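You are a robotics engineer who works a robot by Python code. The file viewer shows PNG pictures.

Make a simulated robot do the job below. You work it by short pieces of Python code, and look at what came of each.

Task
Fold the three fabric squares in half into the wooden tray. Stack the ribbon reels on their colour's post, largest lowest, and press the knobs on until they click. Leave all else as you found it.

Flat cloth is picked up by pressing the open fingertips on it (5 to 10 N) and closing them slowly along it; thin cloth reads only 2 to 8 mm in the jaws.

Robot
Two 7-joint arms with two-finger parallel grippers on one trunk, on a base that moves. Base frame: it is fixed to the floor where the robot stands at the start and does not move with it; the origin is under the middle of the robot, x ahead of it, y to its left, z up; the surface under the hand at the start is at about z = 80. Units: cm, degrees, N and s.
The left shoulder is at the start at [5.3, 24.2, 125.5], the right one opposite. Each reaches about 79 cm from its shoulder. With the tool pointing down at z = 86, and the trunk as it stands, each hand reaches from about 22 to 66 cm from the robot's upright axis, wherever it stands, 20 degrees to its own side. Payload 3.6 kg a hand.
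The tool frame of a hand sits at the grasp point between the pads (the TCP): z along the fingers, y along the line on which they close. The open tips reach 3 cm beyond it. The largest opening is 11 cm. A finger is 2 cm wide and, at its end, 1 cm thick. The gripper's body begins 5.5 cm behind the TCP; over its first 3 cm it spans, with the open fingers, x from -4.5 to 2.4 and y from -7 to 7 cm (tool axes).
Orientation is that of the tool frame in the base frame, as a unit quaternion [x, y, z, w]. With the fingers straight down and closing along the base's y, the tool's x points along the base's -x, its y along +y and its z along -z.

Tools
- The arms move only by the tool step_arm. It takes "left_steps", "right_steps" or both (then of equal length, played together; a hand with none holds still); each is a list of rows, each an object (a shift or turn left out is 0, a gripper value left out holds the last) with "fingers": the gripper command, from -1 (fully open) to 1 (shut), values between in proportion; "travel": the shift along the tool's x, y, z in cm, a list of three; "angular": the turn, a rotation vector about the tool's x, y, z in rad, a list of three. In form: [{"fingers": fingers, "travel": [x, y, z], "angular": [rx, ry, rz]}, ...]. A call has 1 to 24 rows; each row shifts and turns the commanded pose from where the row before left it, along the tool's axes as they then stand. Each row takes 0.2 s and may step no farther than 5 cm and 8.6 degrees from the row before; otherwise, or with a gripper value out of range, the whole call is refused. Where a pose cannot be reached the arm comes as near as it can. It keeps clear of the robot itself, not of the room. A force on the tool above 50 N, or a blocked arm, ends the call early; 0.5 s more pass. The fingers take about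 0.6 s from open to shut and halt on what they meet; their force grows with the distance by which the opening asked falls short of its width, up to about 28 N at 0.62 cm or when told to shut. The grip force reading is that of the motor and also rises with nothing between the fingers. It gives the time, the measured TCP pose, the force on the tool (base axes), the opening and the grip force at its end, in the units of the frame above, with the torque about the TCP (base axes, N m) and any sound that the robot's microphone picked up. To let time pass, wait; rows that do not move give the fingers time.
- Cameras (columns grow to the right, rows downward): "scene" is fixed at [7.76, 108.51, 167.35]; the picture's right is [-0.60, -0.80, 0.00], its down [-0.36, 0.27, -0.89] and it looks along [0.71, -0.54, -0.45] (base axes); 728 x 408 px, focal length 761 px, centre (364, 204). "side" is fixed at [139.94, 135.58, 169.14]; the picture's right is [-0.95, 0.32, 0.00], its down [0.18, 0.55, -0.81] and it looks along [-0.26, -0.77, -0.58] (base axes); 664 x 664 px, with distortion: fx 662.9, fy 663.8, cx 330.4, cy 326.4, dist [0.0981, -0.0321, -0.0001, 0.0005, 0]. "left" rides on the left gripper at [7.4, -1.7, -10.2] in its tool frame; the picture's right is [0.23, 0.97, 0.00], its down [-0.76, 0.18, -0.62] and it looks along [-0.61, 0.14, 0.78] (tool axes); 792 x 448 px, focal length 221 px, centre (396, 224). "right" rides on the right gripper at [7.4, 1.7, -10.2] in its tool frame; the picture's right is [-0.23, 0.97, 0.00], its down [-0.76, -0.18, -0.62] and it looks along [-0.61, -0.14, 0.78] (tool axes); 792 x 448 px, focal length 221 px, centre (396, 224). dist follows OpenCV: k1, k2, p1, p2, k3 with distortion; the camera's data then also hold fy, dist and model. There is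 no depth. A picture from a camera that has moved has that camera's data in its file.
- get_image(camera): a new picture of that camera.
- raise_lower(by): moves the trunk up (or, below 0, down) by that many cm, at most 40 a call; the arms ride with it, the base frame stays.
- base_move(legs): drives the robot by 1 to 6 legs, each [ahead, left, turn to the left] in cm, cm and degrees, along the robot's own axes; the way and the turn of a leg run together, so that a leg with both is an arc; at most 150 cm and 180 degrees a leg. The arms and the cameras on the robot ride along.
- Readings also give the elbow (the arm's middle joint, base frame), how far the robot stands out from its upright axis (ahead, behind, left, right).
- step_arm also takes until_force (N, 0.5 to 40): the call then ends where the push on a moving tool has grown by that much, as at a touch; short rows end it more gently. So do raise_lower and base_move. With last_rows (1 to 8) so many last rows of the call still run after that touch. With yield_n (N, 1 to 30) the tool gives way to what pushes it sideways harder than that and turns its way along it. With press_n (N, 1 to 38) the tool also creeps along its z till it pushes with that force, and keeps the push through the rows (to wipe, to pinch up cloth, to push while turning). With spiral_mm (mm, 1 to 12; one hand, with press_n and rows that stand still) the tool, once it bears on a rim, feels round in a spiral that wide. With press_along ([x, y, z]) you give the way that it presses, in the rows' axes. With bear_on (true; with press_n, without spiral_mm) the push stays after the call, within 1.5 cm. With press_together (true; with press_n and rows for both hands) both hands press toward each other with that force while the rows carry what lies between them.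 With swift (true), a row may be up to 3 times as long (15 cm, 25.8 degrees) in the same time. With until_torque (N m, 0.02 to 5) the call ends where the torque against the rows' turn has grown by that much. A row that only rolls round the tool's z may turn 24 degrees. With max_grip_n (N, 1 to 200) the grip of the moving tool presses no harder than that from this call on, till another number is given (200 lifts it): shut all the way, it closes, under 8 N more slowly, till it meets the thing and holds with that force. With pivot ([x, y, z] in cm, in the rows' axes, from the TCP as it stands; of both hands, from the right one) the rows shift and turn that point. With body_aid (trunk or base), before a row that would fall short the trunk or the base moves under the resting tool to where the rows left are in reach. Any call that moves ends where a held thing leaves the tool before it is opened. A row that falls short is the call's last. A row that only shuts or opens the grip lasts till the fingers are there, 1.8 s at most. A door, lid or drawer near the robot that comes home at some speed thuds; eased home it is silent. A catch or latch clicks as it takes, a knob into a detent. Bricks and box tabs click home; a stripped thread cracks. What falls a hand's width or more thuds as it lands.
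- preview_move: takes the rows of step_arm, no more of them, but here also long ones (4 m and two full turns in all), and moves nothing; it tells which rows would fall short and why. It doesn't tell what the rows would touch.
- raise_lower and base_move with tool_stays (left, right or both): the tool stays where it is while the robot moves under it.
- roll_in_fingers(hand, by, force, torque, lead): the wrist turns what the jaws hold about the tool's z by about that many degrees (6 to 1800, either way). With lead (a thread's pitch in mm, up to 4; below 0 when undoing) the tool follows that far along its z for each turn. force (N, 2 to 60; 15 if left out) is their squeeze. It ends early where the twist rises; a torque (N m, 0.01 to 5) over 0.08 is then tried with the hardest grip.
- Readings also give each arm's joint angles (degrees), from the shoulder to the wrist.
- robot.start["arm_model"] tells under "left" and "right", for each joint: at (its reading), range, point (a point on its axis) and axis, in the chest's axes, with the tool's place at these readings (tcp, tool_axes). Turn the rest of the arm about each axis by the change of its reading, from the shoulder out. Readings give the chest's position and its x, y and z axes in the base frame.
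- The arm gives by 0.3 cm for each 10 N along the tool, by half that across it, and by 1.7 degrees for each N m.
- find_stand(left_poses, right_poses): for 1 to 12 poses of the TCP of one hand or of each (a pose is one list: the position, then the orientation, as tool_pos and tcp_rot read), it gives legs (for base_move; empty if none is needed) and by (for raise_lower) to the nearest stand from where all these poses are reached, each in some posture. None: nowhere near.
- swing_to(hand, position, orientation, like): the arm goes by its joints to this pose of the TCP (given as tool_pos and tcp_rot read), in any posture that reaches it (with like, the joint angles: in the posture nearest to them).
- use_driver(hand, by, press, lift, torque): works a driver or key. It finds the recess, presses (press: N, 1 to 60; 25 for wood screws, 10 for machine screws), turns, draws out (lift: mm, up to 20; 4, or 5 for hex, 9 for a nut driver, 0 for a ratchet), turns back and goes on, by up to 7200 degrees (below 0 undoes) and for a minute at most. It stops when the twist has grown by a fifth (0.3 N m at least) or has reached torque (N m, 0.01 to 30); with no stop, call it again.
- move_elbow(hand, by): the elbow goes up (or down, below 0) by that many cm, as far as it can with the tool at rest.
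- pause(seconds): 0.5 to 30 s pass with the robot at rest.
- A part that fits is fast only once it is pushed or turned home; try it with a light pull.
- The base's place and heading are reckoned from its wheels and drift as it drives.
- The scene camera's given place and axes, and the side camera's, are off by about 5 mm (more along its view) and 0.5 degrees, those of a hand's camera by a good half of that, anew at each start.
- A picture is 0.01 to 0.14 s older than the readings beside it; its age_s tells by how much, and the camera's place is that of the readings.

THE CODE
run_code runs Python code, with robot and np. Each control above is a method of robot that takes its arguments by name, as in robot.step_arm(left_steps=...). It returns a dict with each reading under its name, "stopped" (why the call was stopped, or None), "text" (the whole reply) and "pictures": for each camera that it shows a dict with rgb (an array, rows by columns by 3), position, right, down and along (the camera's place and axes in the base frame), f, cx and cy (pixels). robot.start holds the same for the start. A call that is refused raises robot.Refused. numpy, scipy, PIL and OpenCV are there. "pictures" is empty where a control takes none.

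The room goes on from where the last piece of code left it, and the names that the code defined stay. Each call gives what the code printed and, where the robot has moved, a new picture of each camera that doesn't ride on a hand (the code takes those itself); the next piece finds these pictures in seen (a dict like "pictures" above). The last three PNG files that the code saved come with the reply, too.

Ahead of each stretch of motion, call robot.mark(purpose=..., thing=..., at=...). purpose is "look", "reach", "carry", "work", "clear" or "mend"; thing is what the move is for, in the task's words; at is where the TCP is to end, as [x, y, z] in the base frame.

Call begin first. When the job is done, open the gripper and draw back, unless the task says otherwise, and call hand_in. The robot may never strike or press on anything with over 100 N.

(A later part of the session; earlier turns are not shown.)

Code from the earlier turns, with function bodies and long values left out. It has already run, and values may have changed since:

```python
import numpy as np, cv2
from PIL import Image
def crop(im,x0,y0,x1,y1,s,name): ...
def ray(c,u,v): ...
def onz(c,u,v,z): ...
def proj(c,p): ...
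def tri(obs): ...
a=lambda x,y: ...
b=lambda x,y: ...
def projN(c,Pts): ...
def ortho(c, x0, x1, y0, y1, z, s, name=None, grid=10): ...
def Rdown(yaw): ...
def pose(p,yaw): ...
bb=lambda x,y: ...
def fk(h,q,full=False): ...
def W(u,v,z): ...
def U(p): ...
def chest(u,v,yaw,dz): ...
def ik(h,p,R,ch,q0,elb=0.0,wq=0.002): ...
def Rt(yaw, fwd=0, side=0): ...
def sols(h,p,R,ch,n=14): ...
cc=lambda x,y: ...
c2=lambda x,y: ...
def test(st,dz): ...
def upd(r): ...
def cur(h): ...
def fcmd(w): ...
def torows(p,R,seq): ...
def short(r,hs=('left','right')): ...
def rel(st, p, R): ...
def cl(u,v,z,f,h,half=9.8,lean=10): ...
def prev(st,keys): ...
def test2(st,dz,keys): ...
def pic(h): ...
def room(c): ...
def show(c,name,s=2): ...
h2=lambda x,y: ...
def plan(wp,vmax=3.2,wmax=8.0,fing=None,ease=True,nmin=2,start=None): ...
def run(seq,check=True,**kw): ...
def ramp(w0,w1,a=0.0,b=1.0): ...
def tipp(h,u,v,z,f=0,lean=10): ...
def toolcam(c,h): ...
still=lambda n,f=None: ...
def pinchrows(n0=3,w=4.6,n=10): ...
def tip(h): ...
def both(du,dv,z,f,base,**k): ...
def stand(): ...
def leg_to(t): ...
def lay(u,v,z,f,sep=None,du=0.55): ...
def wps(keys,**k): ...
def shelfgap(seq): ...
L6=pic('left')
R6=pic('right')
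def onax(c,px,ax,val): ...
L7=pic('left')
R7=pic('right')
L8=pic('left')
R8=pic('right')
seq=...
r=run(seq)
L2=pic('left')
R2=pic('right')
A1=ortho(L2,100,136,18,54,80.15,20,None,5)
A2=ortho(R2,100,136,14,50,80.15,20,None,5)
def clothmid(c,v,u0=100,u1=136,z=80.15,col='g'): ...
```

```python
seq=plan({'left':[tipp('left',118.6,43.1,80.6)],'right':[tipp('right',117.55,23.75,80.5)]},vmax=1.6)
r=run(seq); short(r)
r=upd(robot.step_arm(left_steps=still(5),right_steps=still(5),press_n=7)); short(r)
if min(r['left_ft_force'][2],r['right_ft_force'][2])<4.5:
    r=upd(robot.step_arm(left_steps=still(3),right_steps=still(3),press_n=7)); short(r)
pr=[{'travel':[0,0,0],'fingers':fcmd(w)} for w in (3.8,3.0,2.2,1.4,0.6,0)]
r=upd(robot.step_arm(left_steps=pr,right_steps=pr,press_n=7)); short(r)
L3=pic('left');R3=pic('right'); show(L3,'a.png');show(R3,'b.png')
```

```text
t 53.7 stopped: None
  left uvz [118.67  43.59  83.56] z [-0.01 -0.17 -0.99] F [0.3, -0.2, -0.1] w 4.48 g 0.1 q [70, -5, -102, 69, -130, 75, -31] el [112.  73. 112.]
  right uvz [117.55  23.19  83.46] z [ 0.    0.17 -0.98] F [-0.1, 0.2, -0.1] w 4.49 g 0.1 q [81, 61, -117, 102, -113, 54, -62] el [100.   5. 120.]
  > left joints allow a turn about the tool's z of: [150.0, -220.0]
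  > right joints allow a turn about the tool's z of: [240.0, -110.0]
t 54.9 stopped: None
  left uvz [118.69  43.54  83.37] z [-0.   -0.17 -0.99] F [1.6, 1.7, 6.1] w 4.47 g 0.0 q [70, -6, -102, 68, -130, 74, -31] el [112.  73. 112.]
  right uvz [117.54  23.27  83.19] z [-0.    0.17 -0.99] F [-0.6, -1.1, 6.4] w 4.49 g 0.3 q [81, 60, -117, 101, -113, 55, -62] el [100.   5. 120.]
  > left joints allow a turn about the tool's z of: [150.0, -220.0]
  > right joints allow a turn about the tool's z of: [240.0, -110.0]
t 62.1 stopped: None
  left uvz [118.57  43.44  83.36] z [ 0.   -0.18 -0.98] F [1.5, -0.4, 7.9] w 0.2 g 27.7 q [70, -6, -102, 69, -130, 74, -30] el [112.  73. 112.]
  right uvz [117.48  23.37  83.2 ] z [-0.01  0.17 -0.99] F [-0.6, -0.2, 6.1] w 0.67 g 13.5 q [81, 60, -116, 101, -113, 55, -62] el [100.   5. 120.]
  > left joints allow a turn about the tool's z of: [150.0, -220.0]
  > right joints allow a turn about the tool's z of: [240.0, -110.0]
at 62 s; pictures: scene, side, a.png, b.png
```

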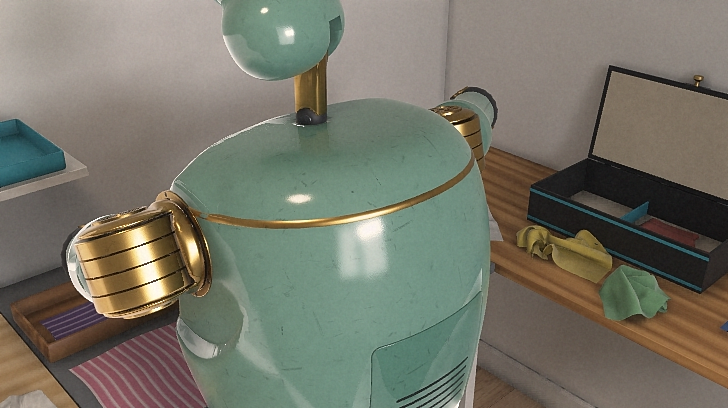

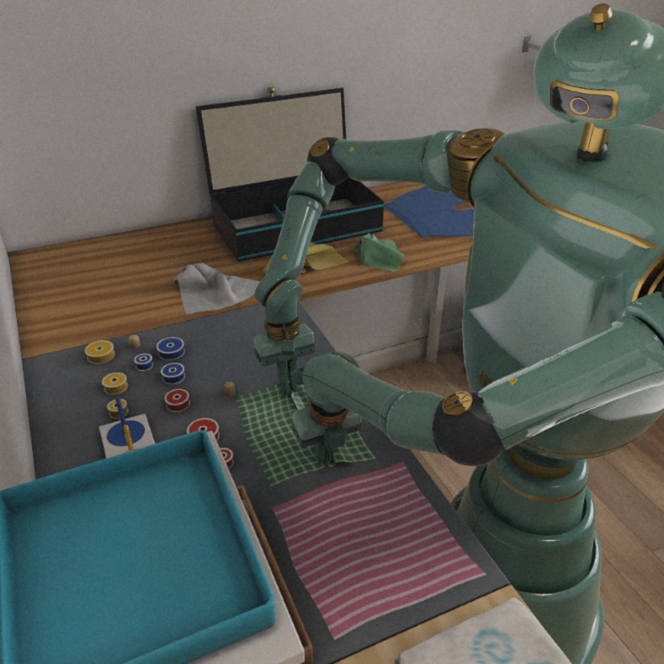

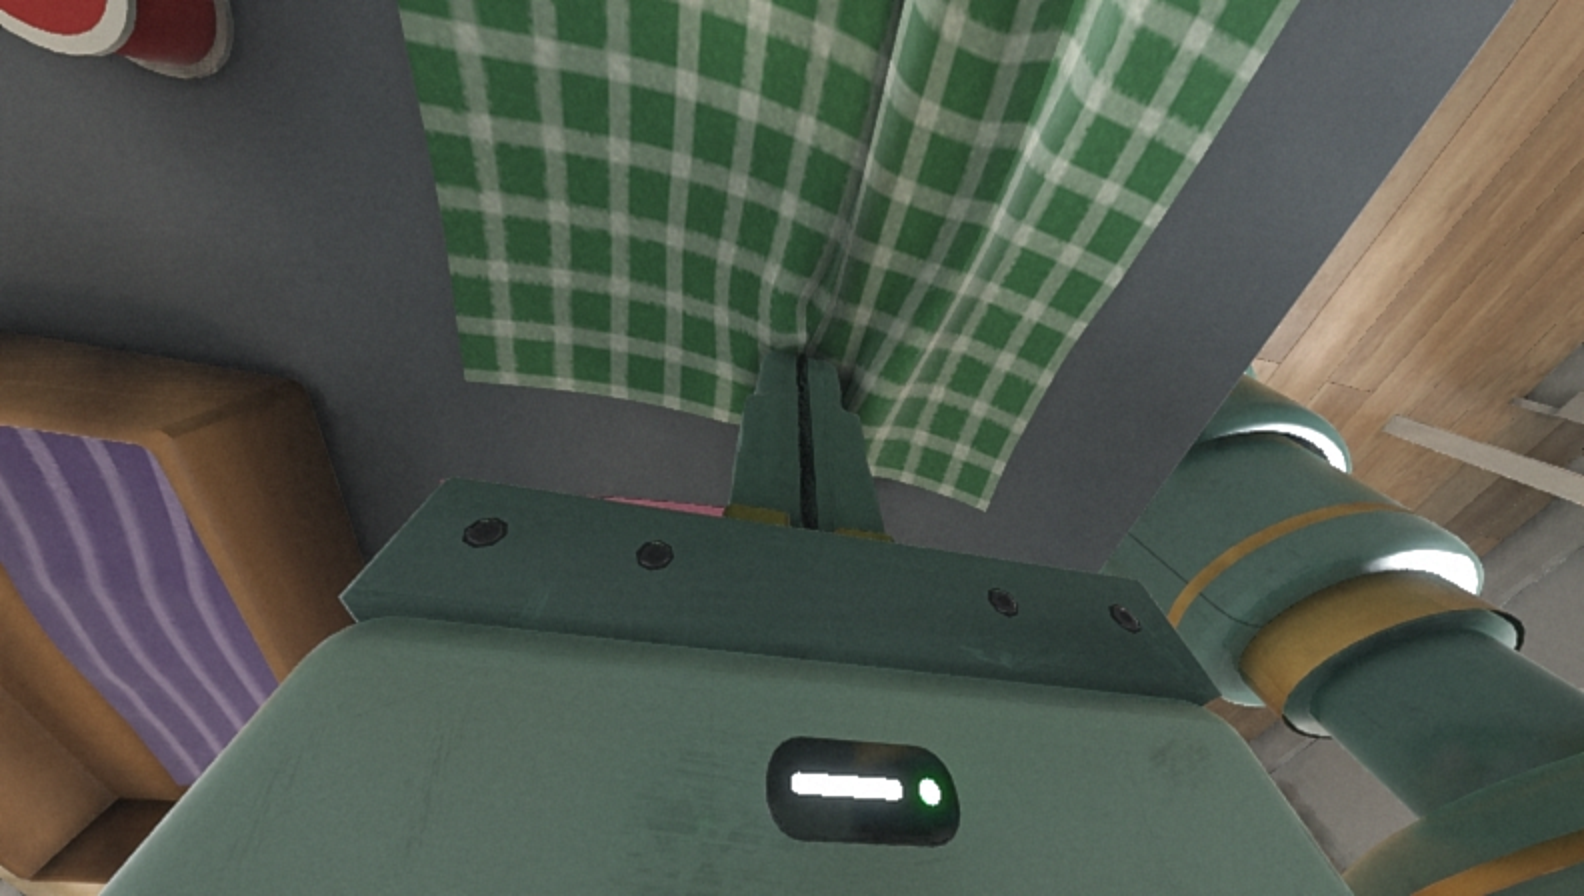

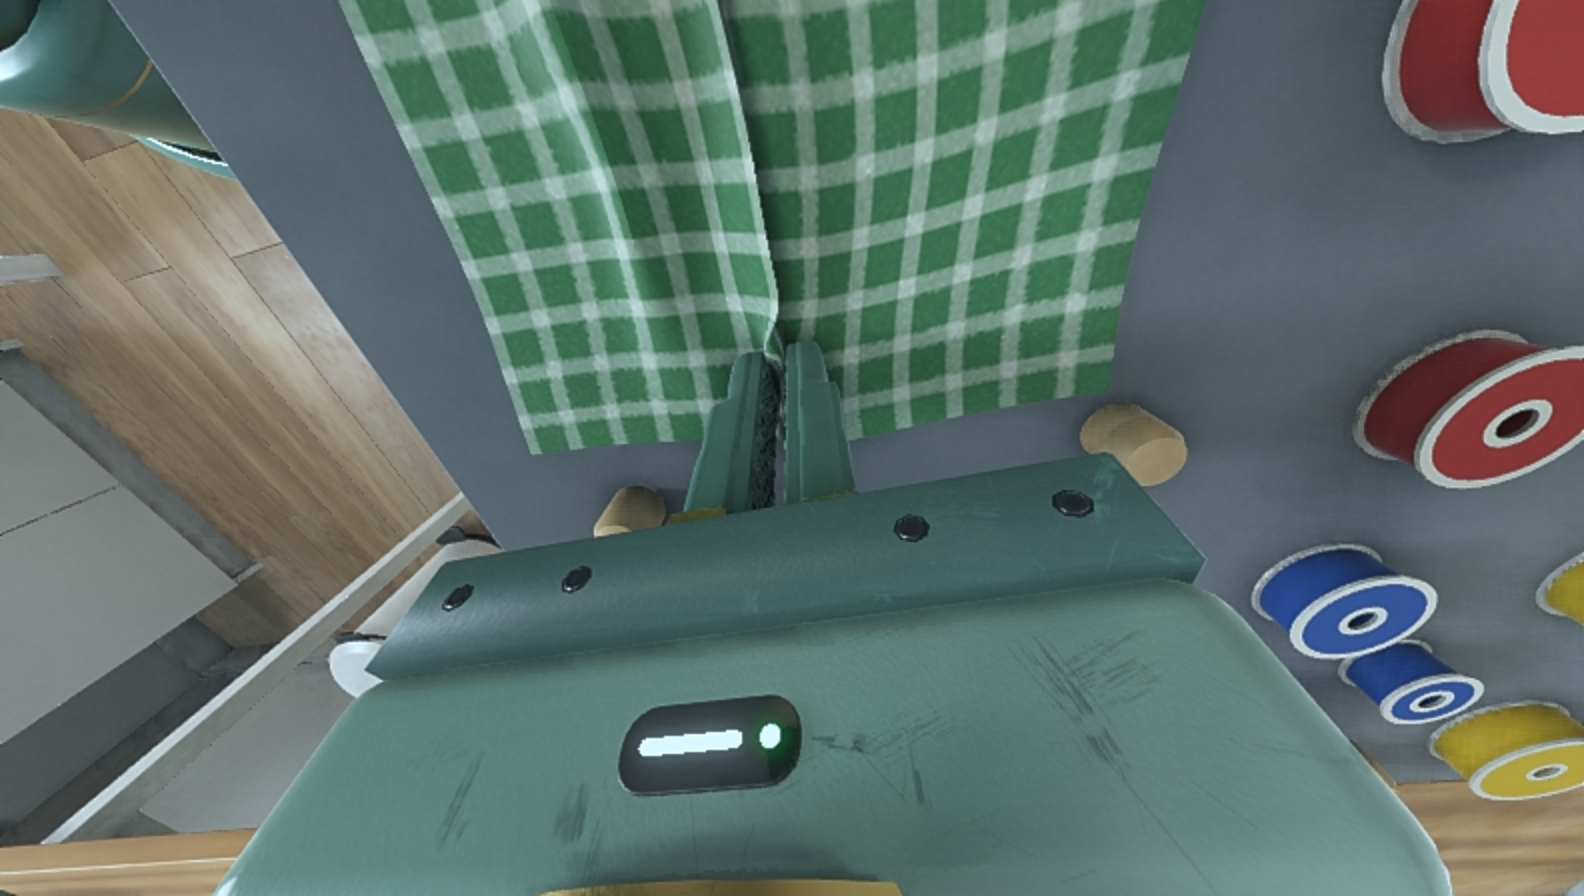

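```python
robot.mark(purpose='work',thing='green fabric square (fold in half)',at=W(119,27,99.5).tolist())
G={h:tip(h) for h in('left','right')}; print(G); SEP=float(np.linalg.norm((G['left']-G['right'])[:2])); print(SEP)
a1=both(0,0.6,84,0,G);a2=both(0,1.2,90,3,G);a3=both(1.0,3.5,96.5,9,G)
seq=plan({h:[a1[h],a2[h],a3[h]] for h in G},vmax=1.4,fing={'left':1,'right':1})
r=run(seq); short(r)
L3=pic('left');R3=pic('right')
Image.fromarray(np.vstack([L3['rgb'],R3['rgb']])).save('a.png')
sdv=robot.get_image(camera='side')['pictures']['side']; crop(sdv['rgb'],220,290,420,490,5,'b.png')
```

```text
{'left': array([118.57,  42.91,  80.41]), 'right': array([117.47,  23.87,  80.24])}
19.074162065687663
t 65.2 stopped: None
  left uvz [119.2   46.9   99.18] z [ 0.15 -0.17 -0.97] F [0.3, -1.3, 0.4] w 0.2 g 28.2 q [89, 5, -98, 97, -132, 86, -20] el [115.  79. 122.]
  right uvz [118.01  26.74  99.15] z [ 0.15  0.18 -0.97] F [-0.2, 1.1, -0.4] w 0.64 g 12.4 q [98, 70, -110, 124, -120, 72, -56] el [ 97.   2. 125.]
  > left joints allow a turn about the tool's z of: [160.0, -210.0]
  > right joints allow a turn about the tool's z of: [230.0, -120.0]
at 66 s; pictures: scene, side, a.png, b.png
```

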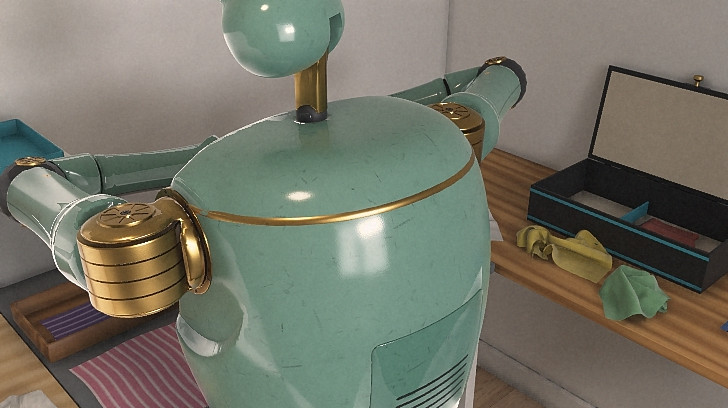

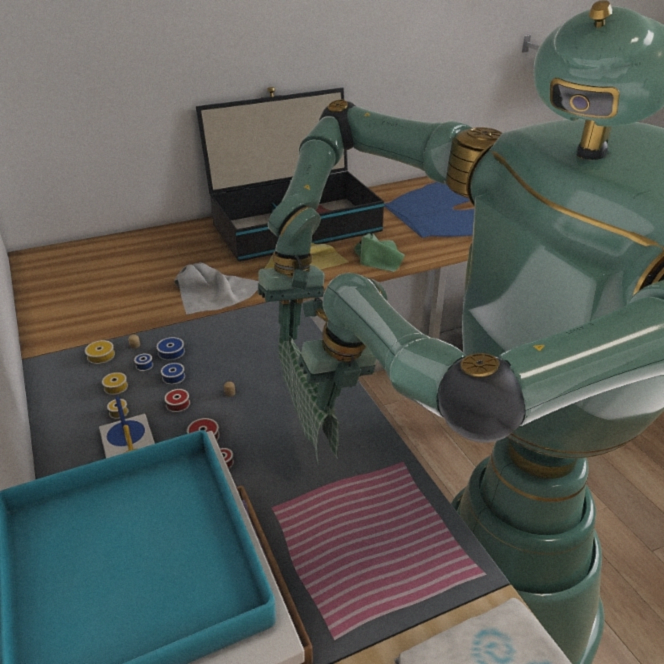

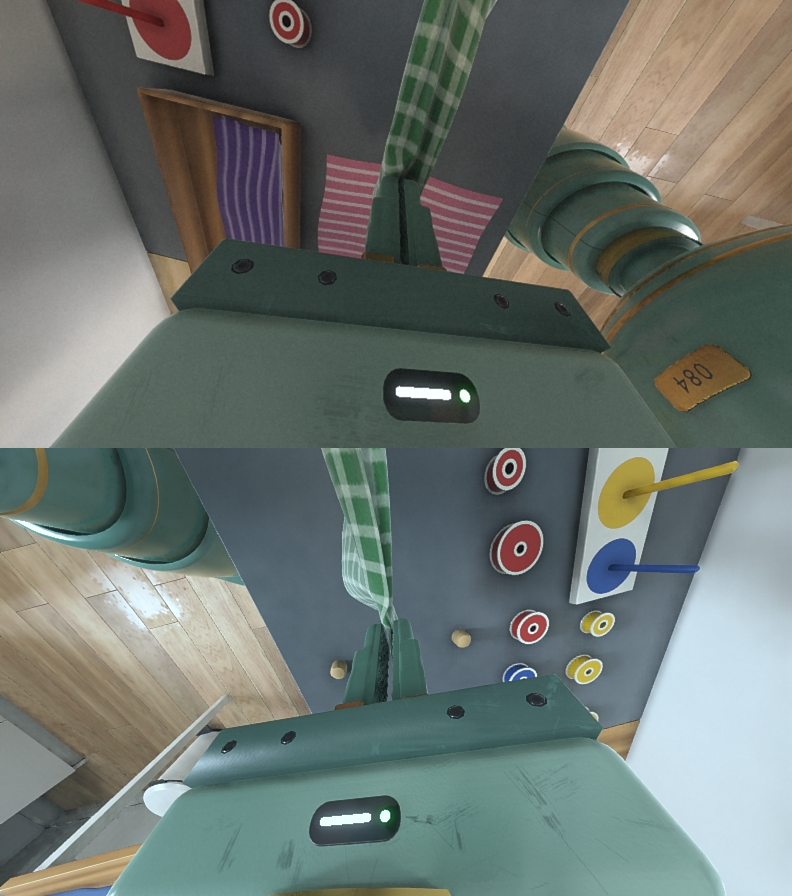

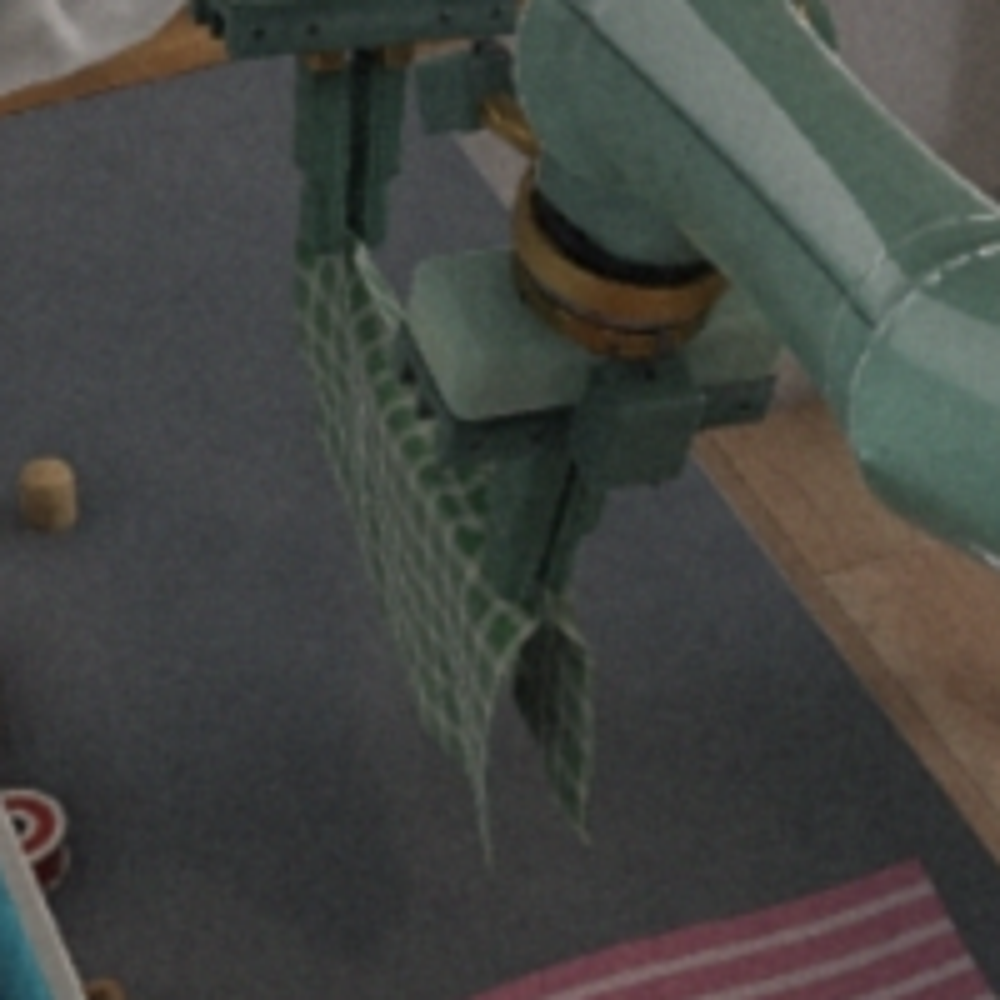

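```python
SEP=18.85
robot.mark(purpose='carry',thing='green fabric square',at=W(*lay(139.6,61.2,83,20)['right'][0]).tolist())
IN2=[(126,55,97.2,18),(135,61.3,97.2,31),(140,61.3,96,40),(144,61.3,94.5,47),(151.0,61.3,93.1,55)]
seq=plan(wps(IN2),vmax=2.3); print(len(seq['left']),shelfgap(seq))
r=run(seq); short(r)
L6=pic('left');R6=pic('right'); show(L6,'a.png');show(R6,'b.png')
```

```text
22 [16.9 16.4 15.9 15.4 15.  14.5 13.9 13.3 12.5 11.5 10.3  9.   7.6  6.1  4.8  4.2  4.3  3.6  3.2  2.9  3.5  3. ]
PREVIEW left hand would fall short: row 21 (row 21: joint 5 at its end (1 is at the shoulder); short by 1.5 cm and 2.0 degrees; another posture of the arm reaches the last pose; with body_aid the robot looks for a place from which the rows are in reach)
Traceback (most recent call last):
  File "code29", line 6, in <module>
    r=run(seq); short(r)
                ~~~~~^^^
  File "code8", line 19, in short
    print('t',r['clock'],'stopped:',r['stopped'])
              ~^^^^^^^^^
TypeError: 'NoneType' object is not subscriptable
at 66 s; pictures: scene, side
```

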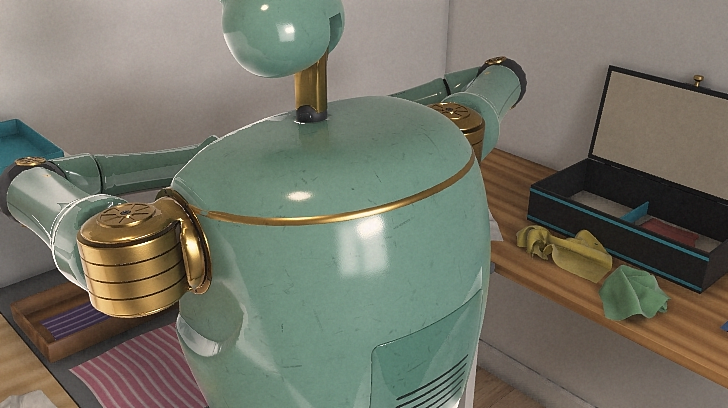

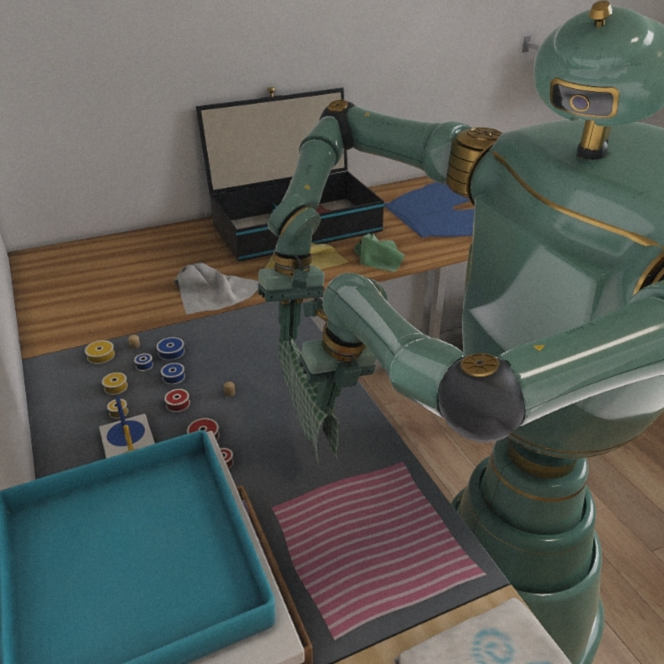

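```python
def ok(seq):
    t=robot.preview_move(**{h+'_steps':torows(*cur(h),seq[h]) for h in seq})['text']; return t.startswith('every row'),t
for f1,f2,z2 in [(46,53,92.9),(45,52,92.8),(44,51,92.7)]:
    IN2=[(126,55,97.2,18),(135,61.3,97.0,31),(140,61.3,95.7,39),(144,61.3,94.1,f1),(151.0,61.3,z2,f2)]
    seq=plan(wps(IN2),vmax=2.3); g,t=ok(seq); print(f1,f2,g,shelfgap(seq)[-7:],t[:150])
    if g: break
if g:
    r=run(seq,check=False); short(r)
    L6=pic('left');R6=pic('right'); show(L6,'a.png');show(R6,'b.png')
```

```text
46 53 True [4.3 4.1 3.5 3.1 2.9 3.  2.4] every row is in reach
t 71.3 stopped: None
  left uvz [148.61  71.29  94.78] z [ 0.79 -0.17 -0.59] F [0.2, -1.3, 0.4] w 0.2 g 27.8 q [76, 27, -94, 67, -162, 38, -28] el [112.  91. 116.]
  right uvz [148.18  51.39  94.61] z [ 0.79  0.17 -0.59] F [-0.1, 0.5, -0.3] w 0.62 g 11.7 q [79, 7, -101, 55, -162, 42, -20] el [114.  30. 116.]
  > left joints allow a turn about the tool's z of: [180.0, -220.0]
  > right joints allow a turn about the tool's z of: [190.0, -190.0]
at 72 s; pictures: scene, side, a.png, b.png
```

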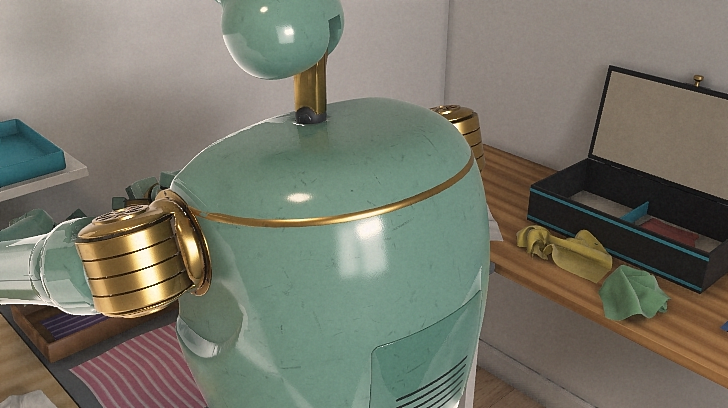

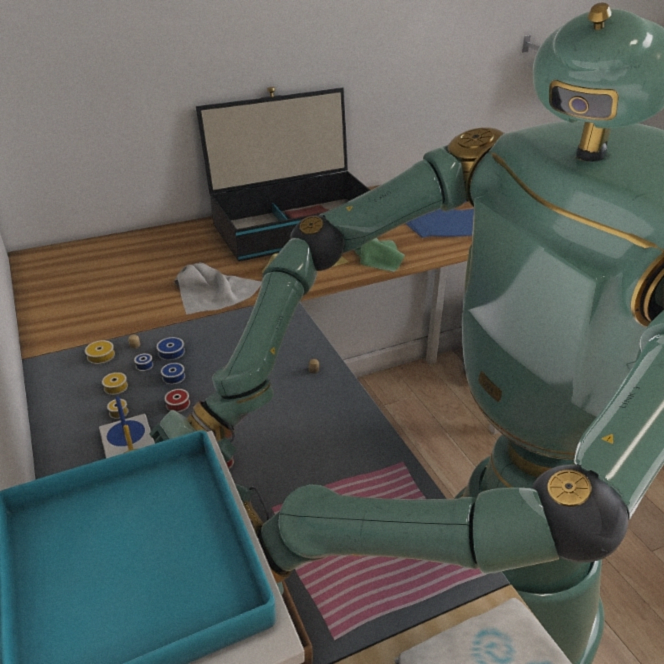

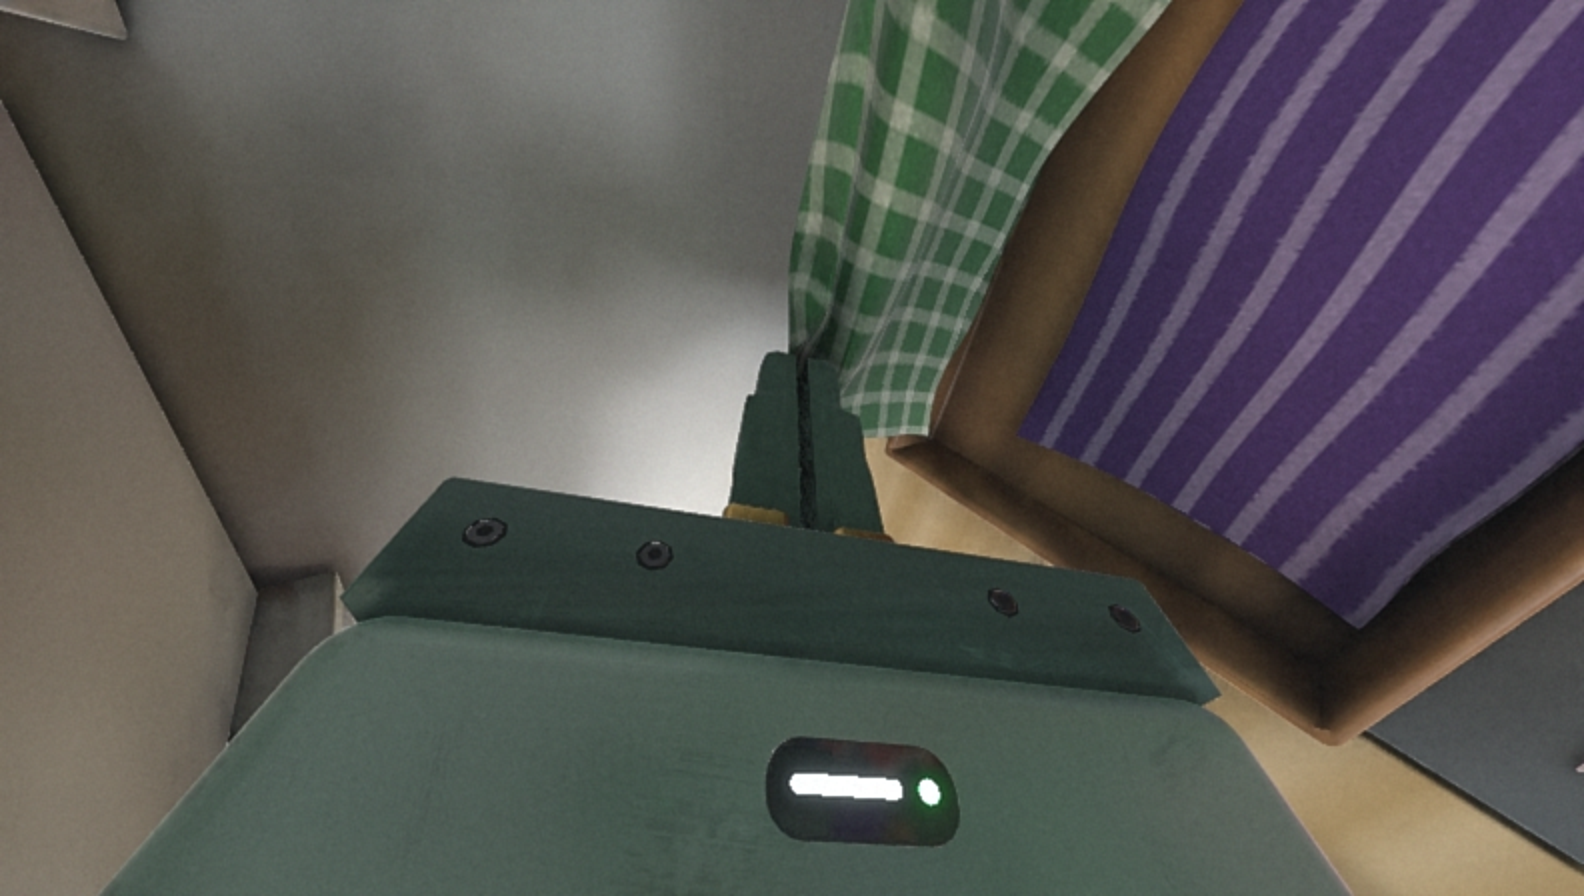

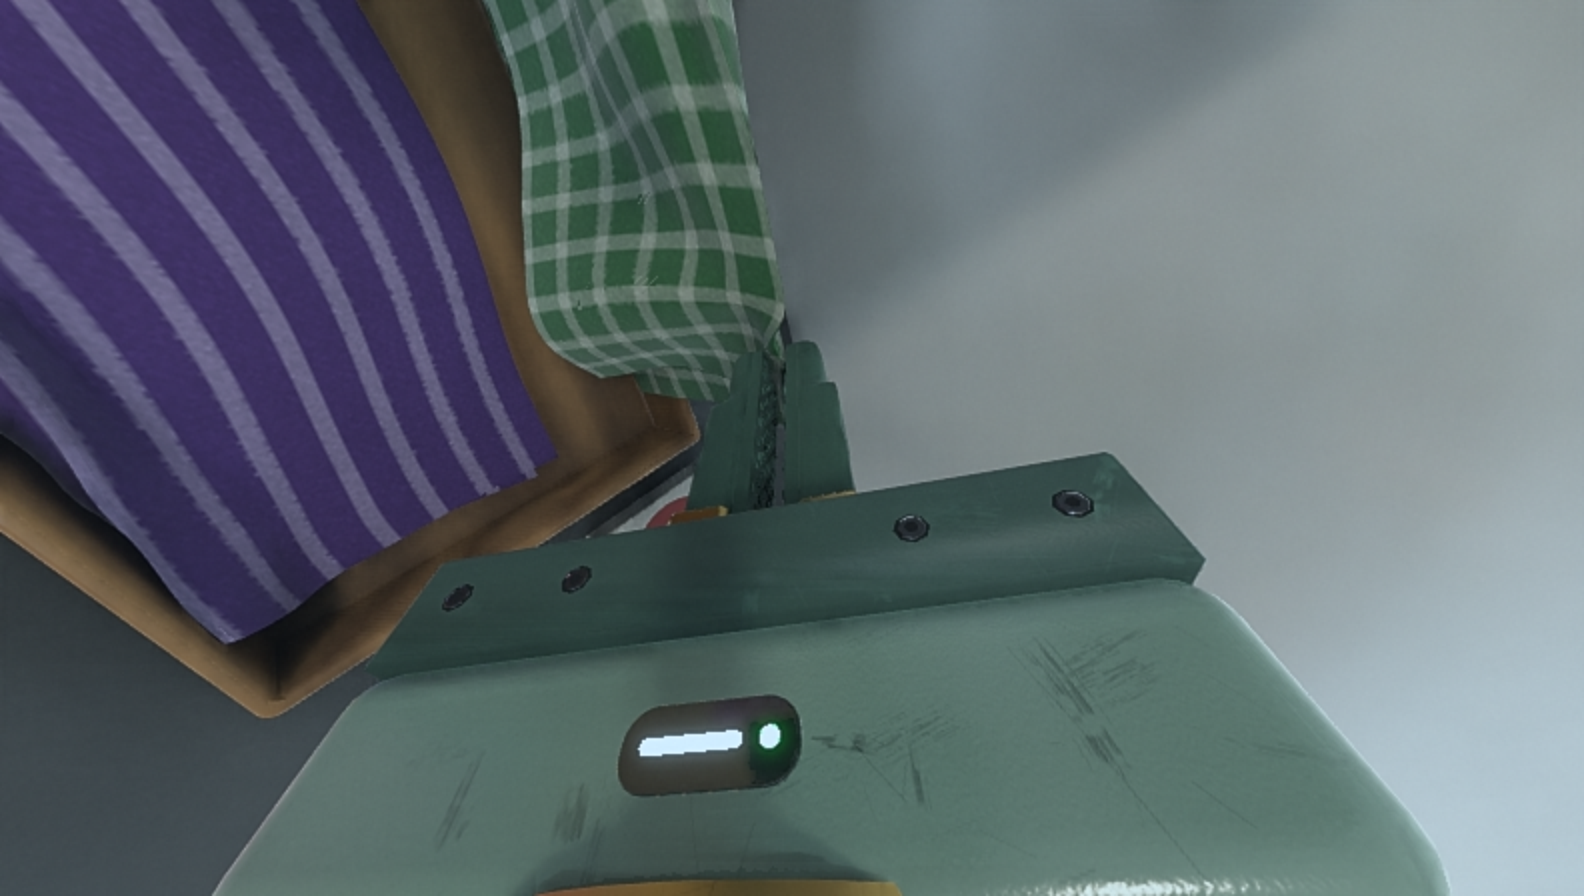

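```python
for v in (72.8,73.4,74): print('hem L',onax(L6,h2(930,432),1,v))
for v in (48.6,49.2,49.8): print('hem R',onax(R6,h2(600,377),1,v))
print(onz(L6,*h2(1165,0),82),onz(R6,*h2(485,0),82),onz(L6,*h2(1060,135),82),onz(R6,*h2(520,130),82))
seq=plan(wps([(150.5,61.3,91.4,51),(147.3,61.3,89.9,46),(143.6,61.3,87.9,39)]),vmax=1.0)
r=run(seq); short(r)
L7=pic('left');R7=pic('right'); show(L7,'a.png');show(R7,'b.png')
```

```text
hem L [149.26  72.8   85.87]
hem L [149.99  73.4   84.43]
hem L [150.71  74.    83.  ]
hem R [155.3   48.6   66.99]
hem R [154.19  49.2   69.62]
hem R [153.07  49.8   72.25]
[149.47  57.05  82.  ] [150.84  65.72  82.  ] [151.03  60.9   82.  ] [150.12  61.84  82.  ]
t 74.8 stopped: None
  left uvz [141.78  71.28  90.21] z [ 0.62 -0.18 -0.76] F [0.7, -1.1, 0.6] w 0.2 g 28.0 q [78, 32, -101, 78, -149, 44, -32] el [111.  93. 117.]
  right uvz [141.11  51.34  90.03] z [ 0.62  0.17 -0.76] F [0.1, 0.6, -0.1] w 0.62 g 12.3 q [79, 12, -106, 68, -152, 50, -23] el [113.  27. 116.]
  > left joints allow a turn about the tool's z of: [190.0, -230.0]
  > right joints allow a turn about the tool's z of: [210.0, -190.0]
at 75 s; pictures: scene, side, a.png, b.png
```

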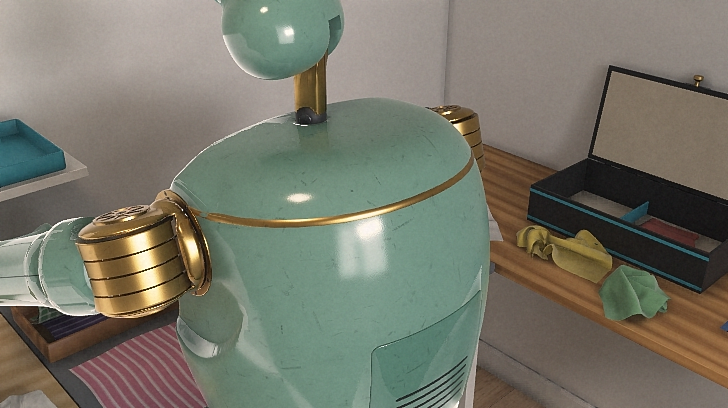

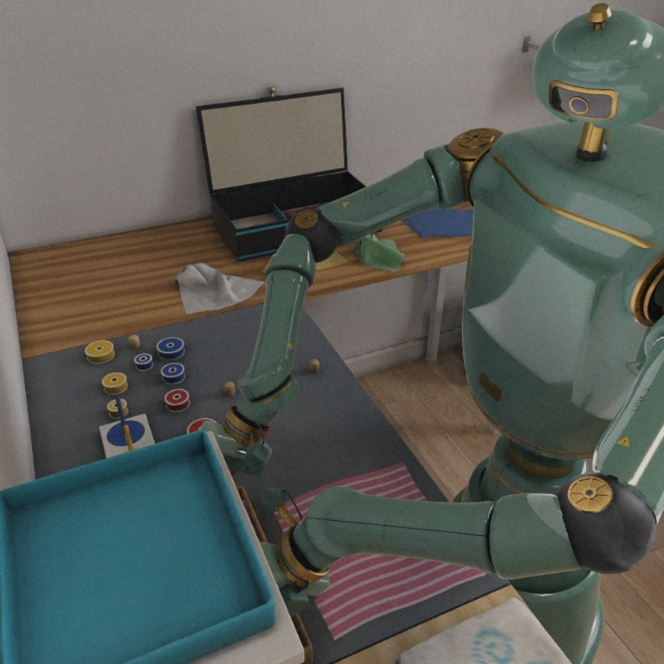

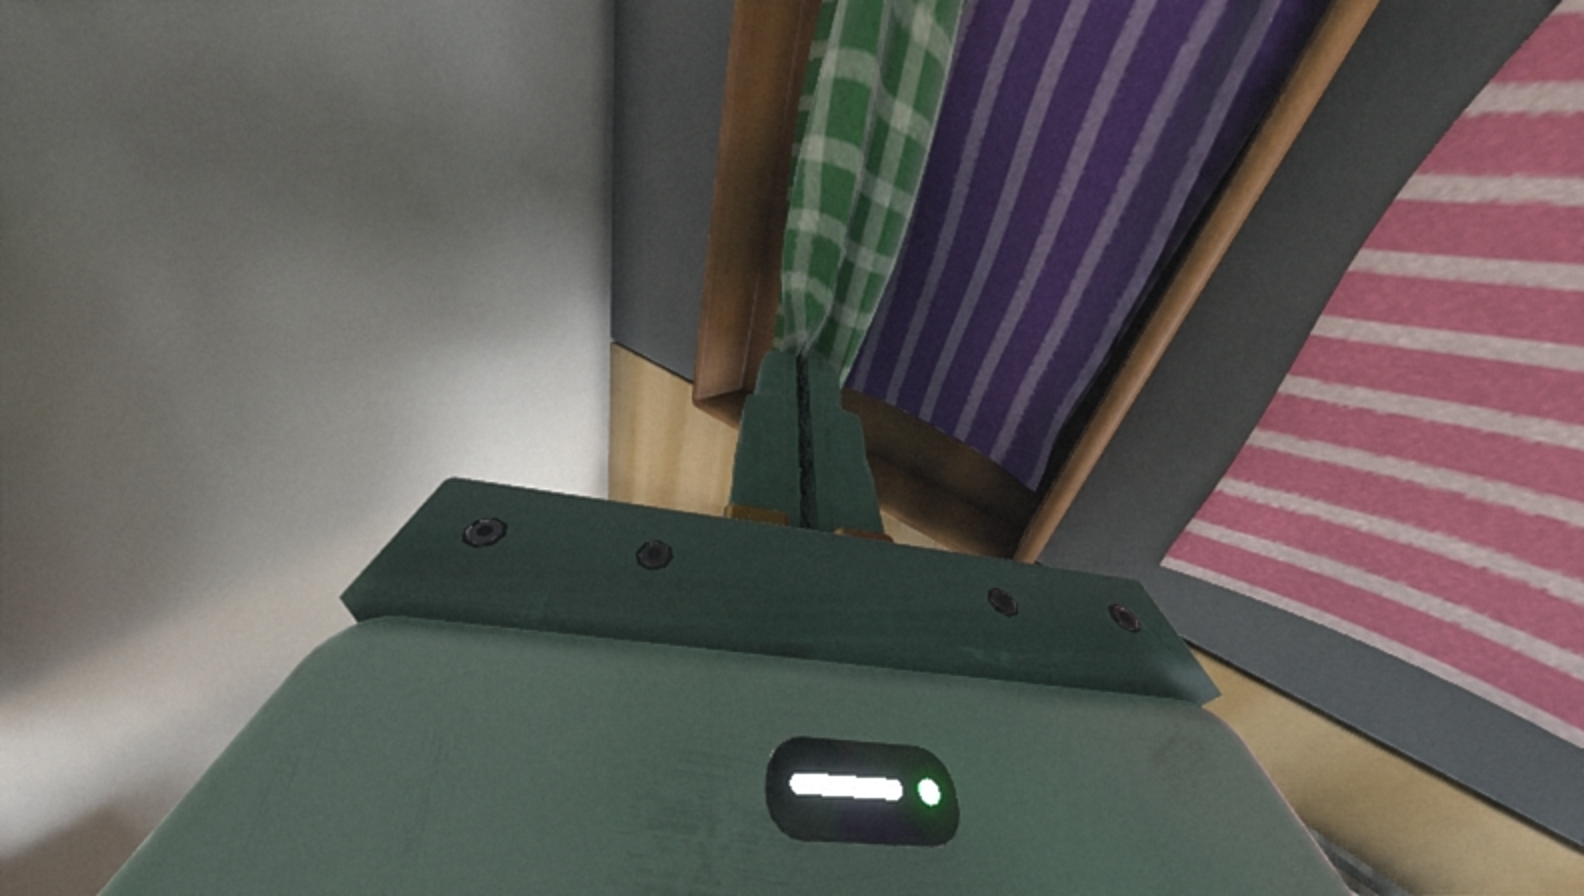

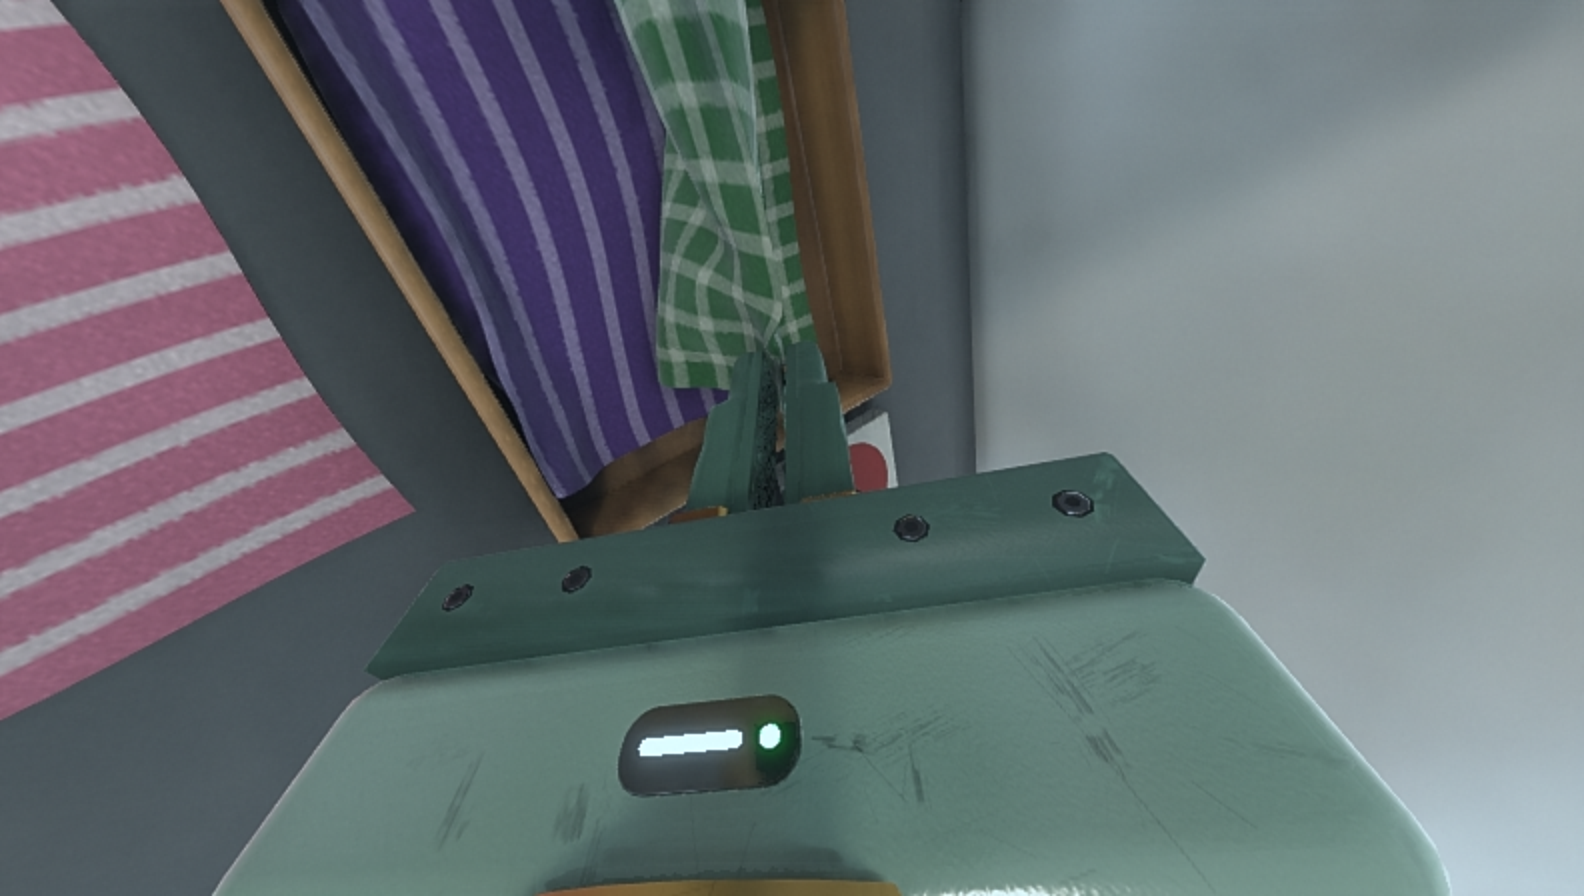

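```python
for q in [(660,385),(662,200),(665,130),(815,340),(770,0)]: print('R',onz(R7,*h2(*q),81))
robot.mark(purpose='mend',thing='green fabric square',at=W(149.5,51.4,94.5).tolist())
def wps2(keys):
    L=[lay(*k[:4],du=k[4]) for k in keys]; return {h:[l[h] for l in L] for h in('left','right')}
seq=plan(wps2([(144.6,61.3,91.4,44,.55),(147.2,61.3,93.0,48.5,0),(151.0,61.3,92.9,53,-1.3)]),vmax=1.4); print(shelfgap(seq))
r=run(seq)
if r:
    short(r); L6=pic('left');R6=pic('right'); show(L6,'a.png');show(R6,'b.png')
```

```text
R [140.5   51.44  81.  ]
R [143.27  58.2   81.  ]
R [144.27  60.42  81.  ]
R [149.2   50.48  81.  ]
R [150.43  64.19  81.  ]
[6.1 5.7 4.8 4.  3.3 3.1 3.3 3.1 2.6 2.4]
t 77.5 stopped: None
  left uvz [148.68  71.2   94.72] z [ 0.78 -0.18 -0.59] F [0.2, -1.6, 0.5] w 0.2 g 27.8 q [76, 27, -95, 66, -159, 36, -28] el [112.  91. 116.]
  right uvz [149.94  51.36  94.55] z [ 0.78  0.18 -0.6 ] F [-0.1, 0.3, -0.2] w 0.62 g 12.5 q [79, 4, -101, 46, -156, 37, -24] el [113.  31. 116.]
  > left joints allow a turn about the tool's z of: [190.0, -220.0]
  > right joints allow a turn about the tool's z of: [210.0, -190.0]
at 78 s; pictures: scene, side, a.png, b.png
```

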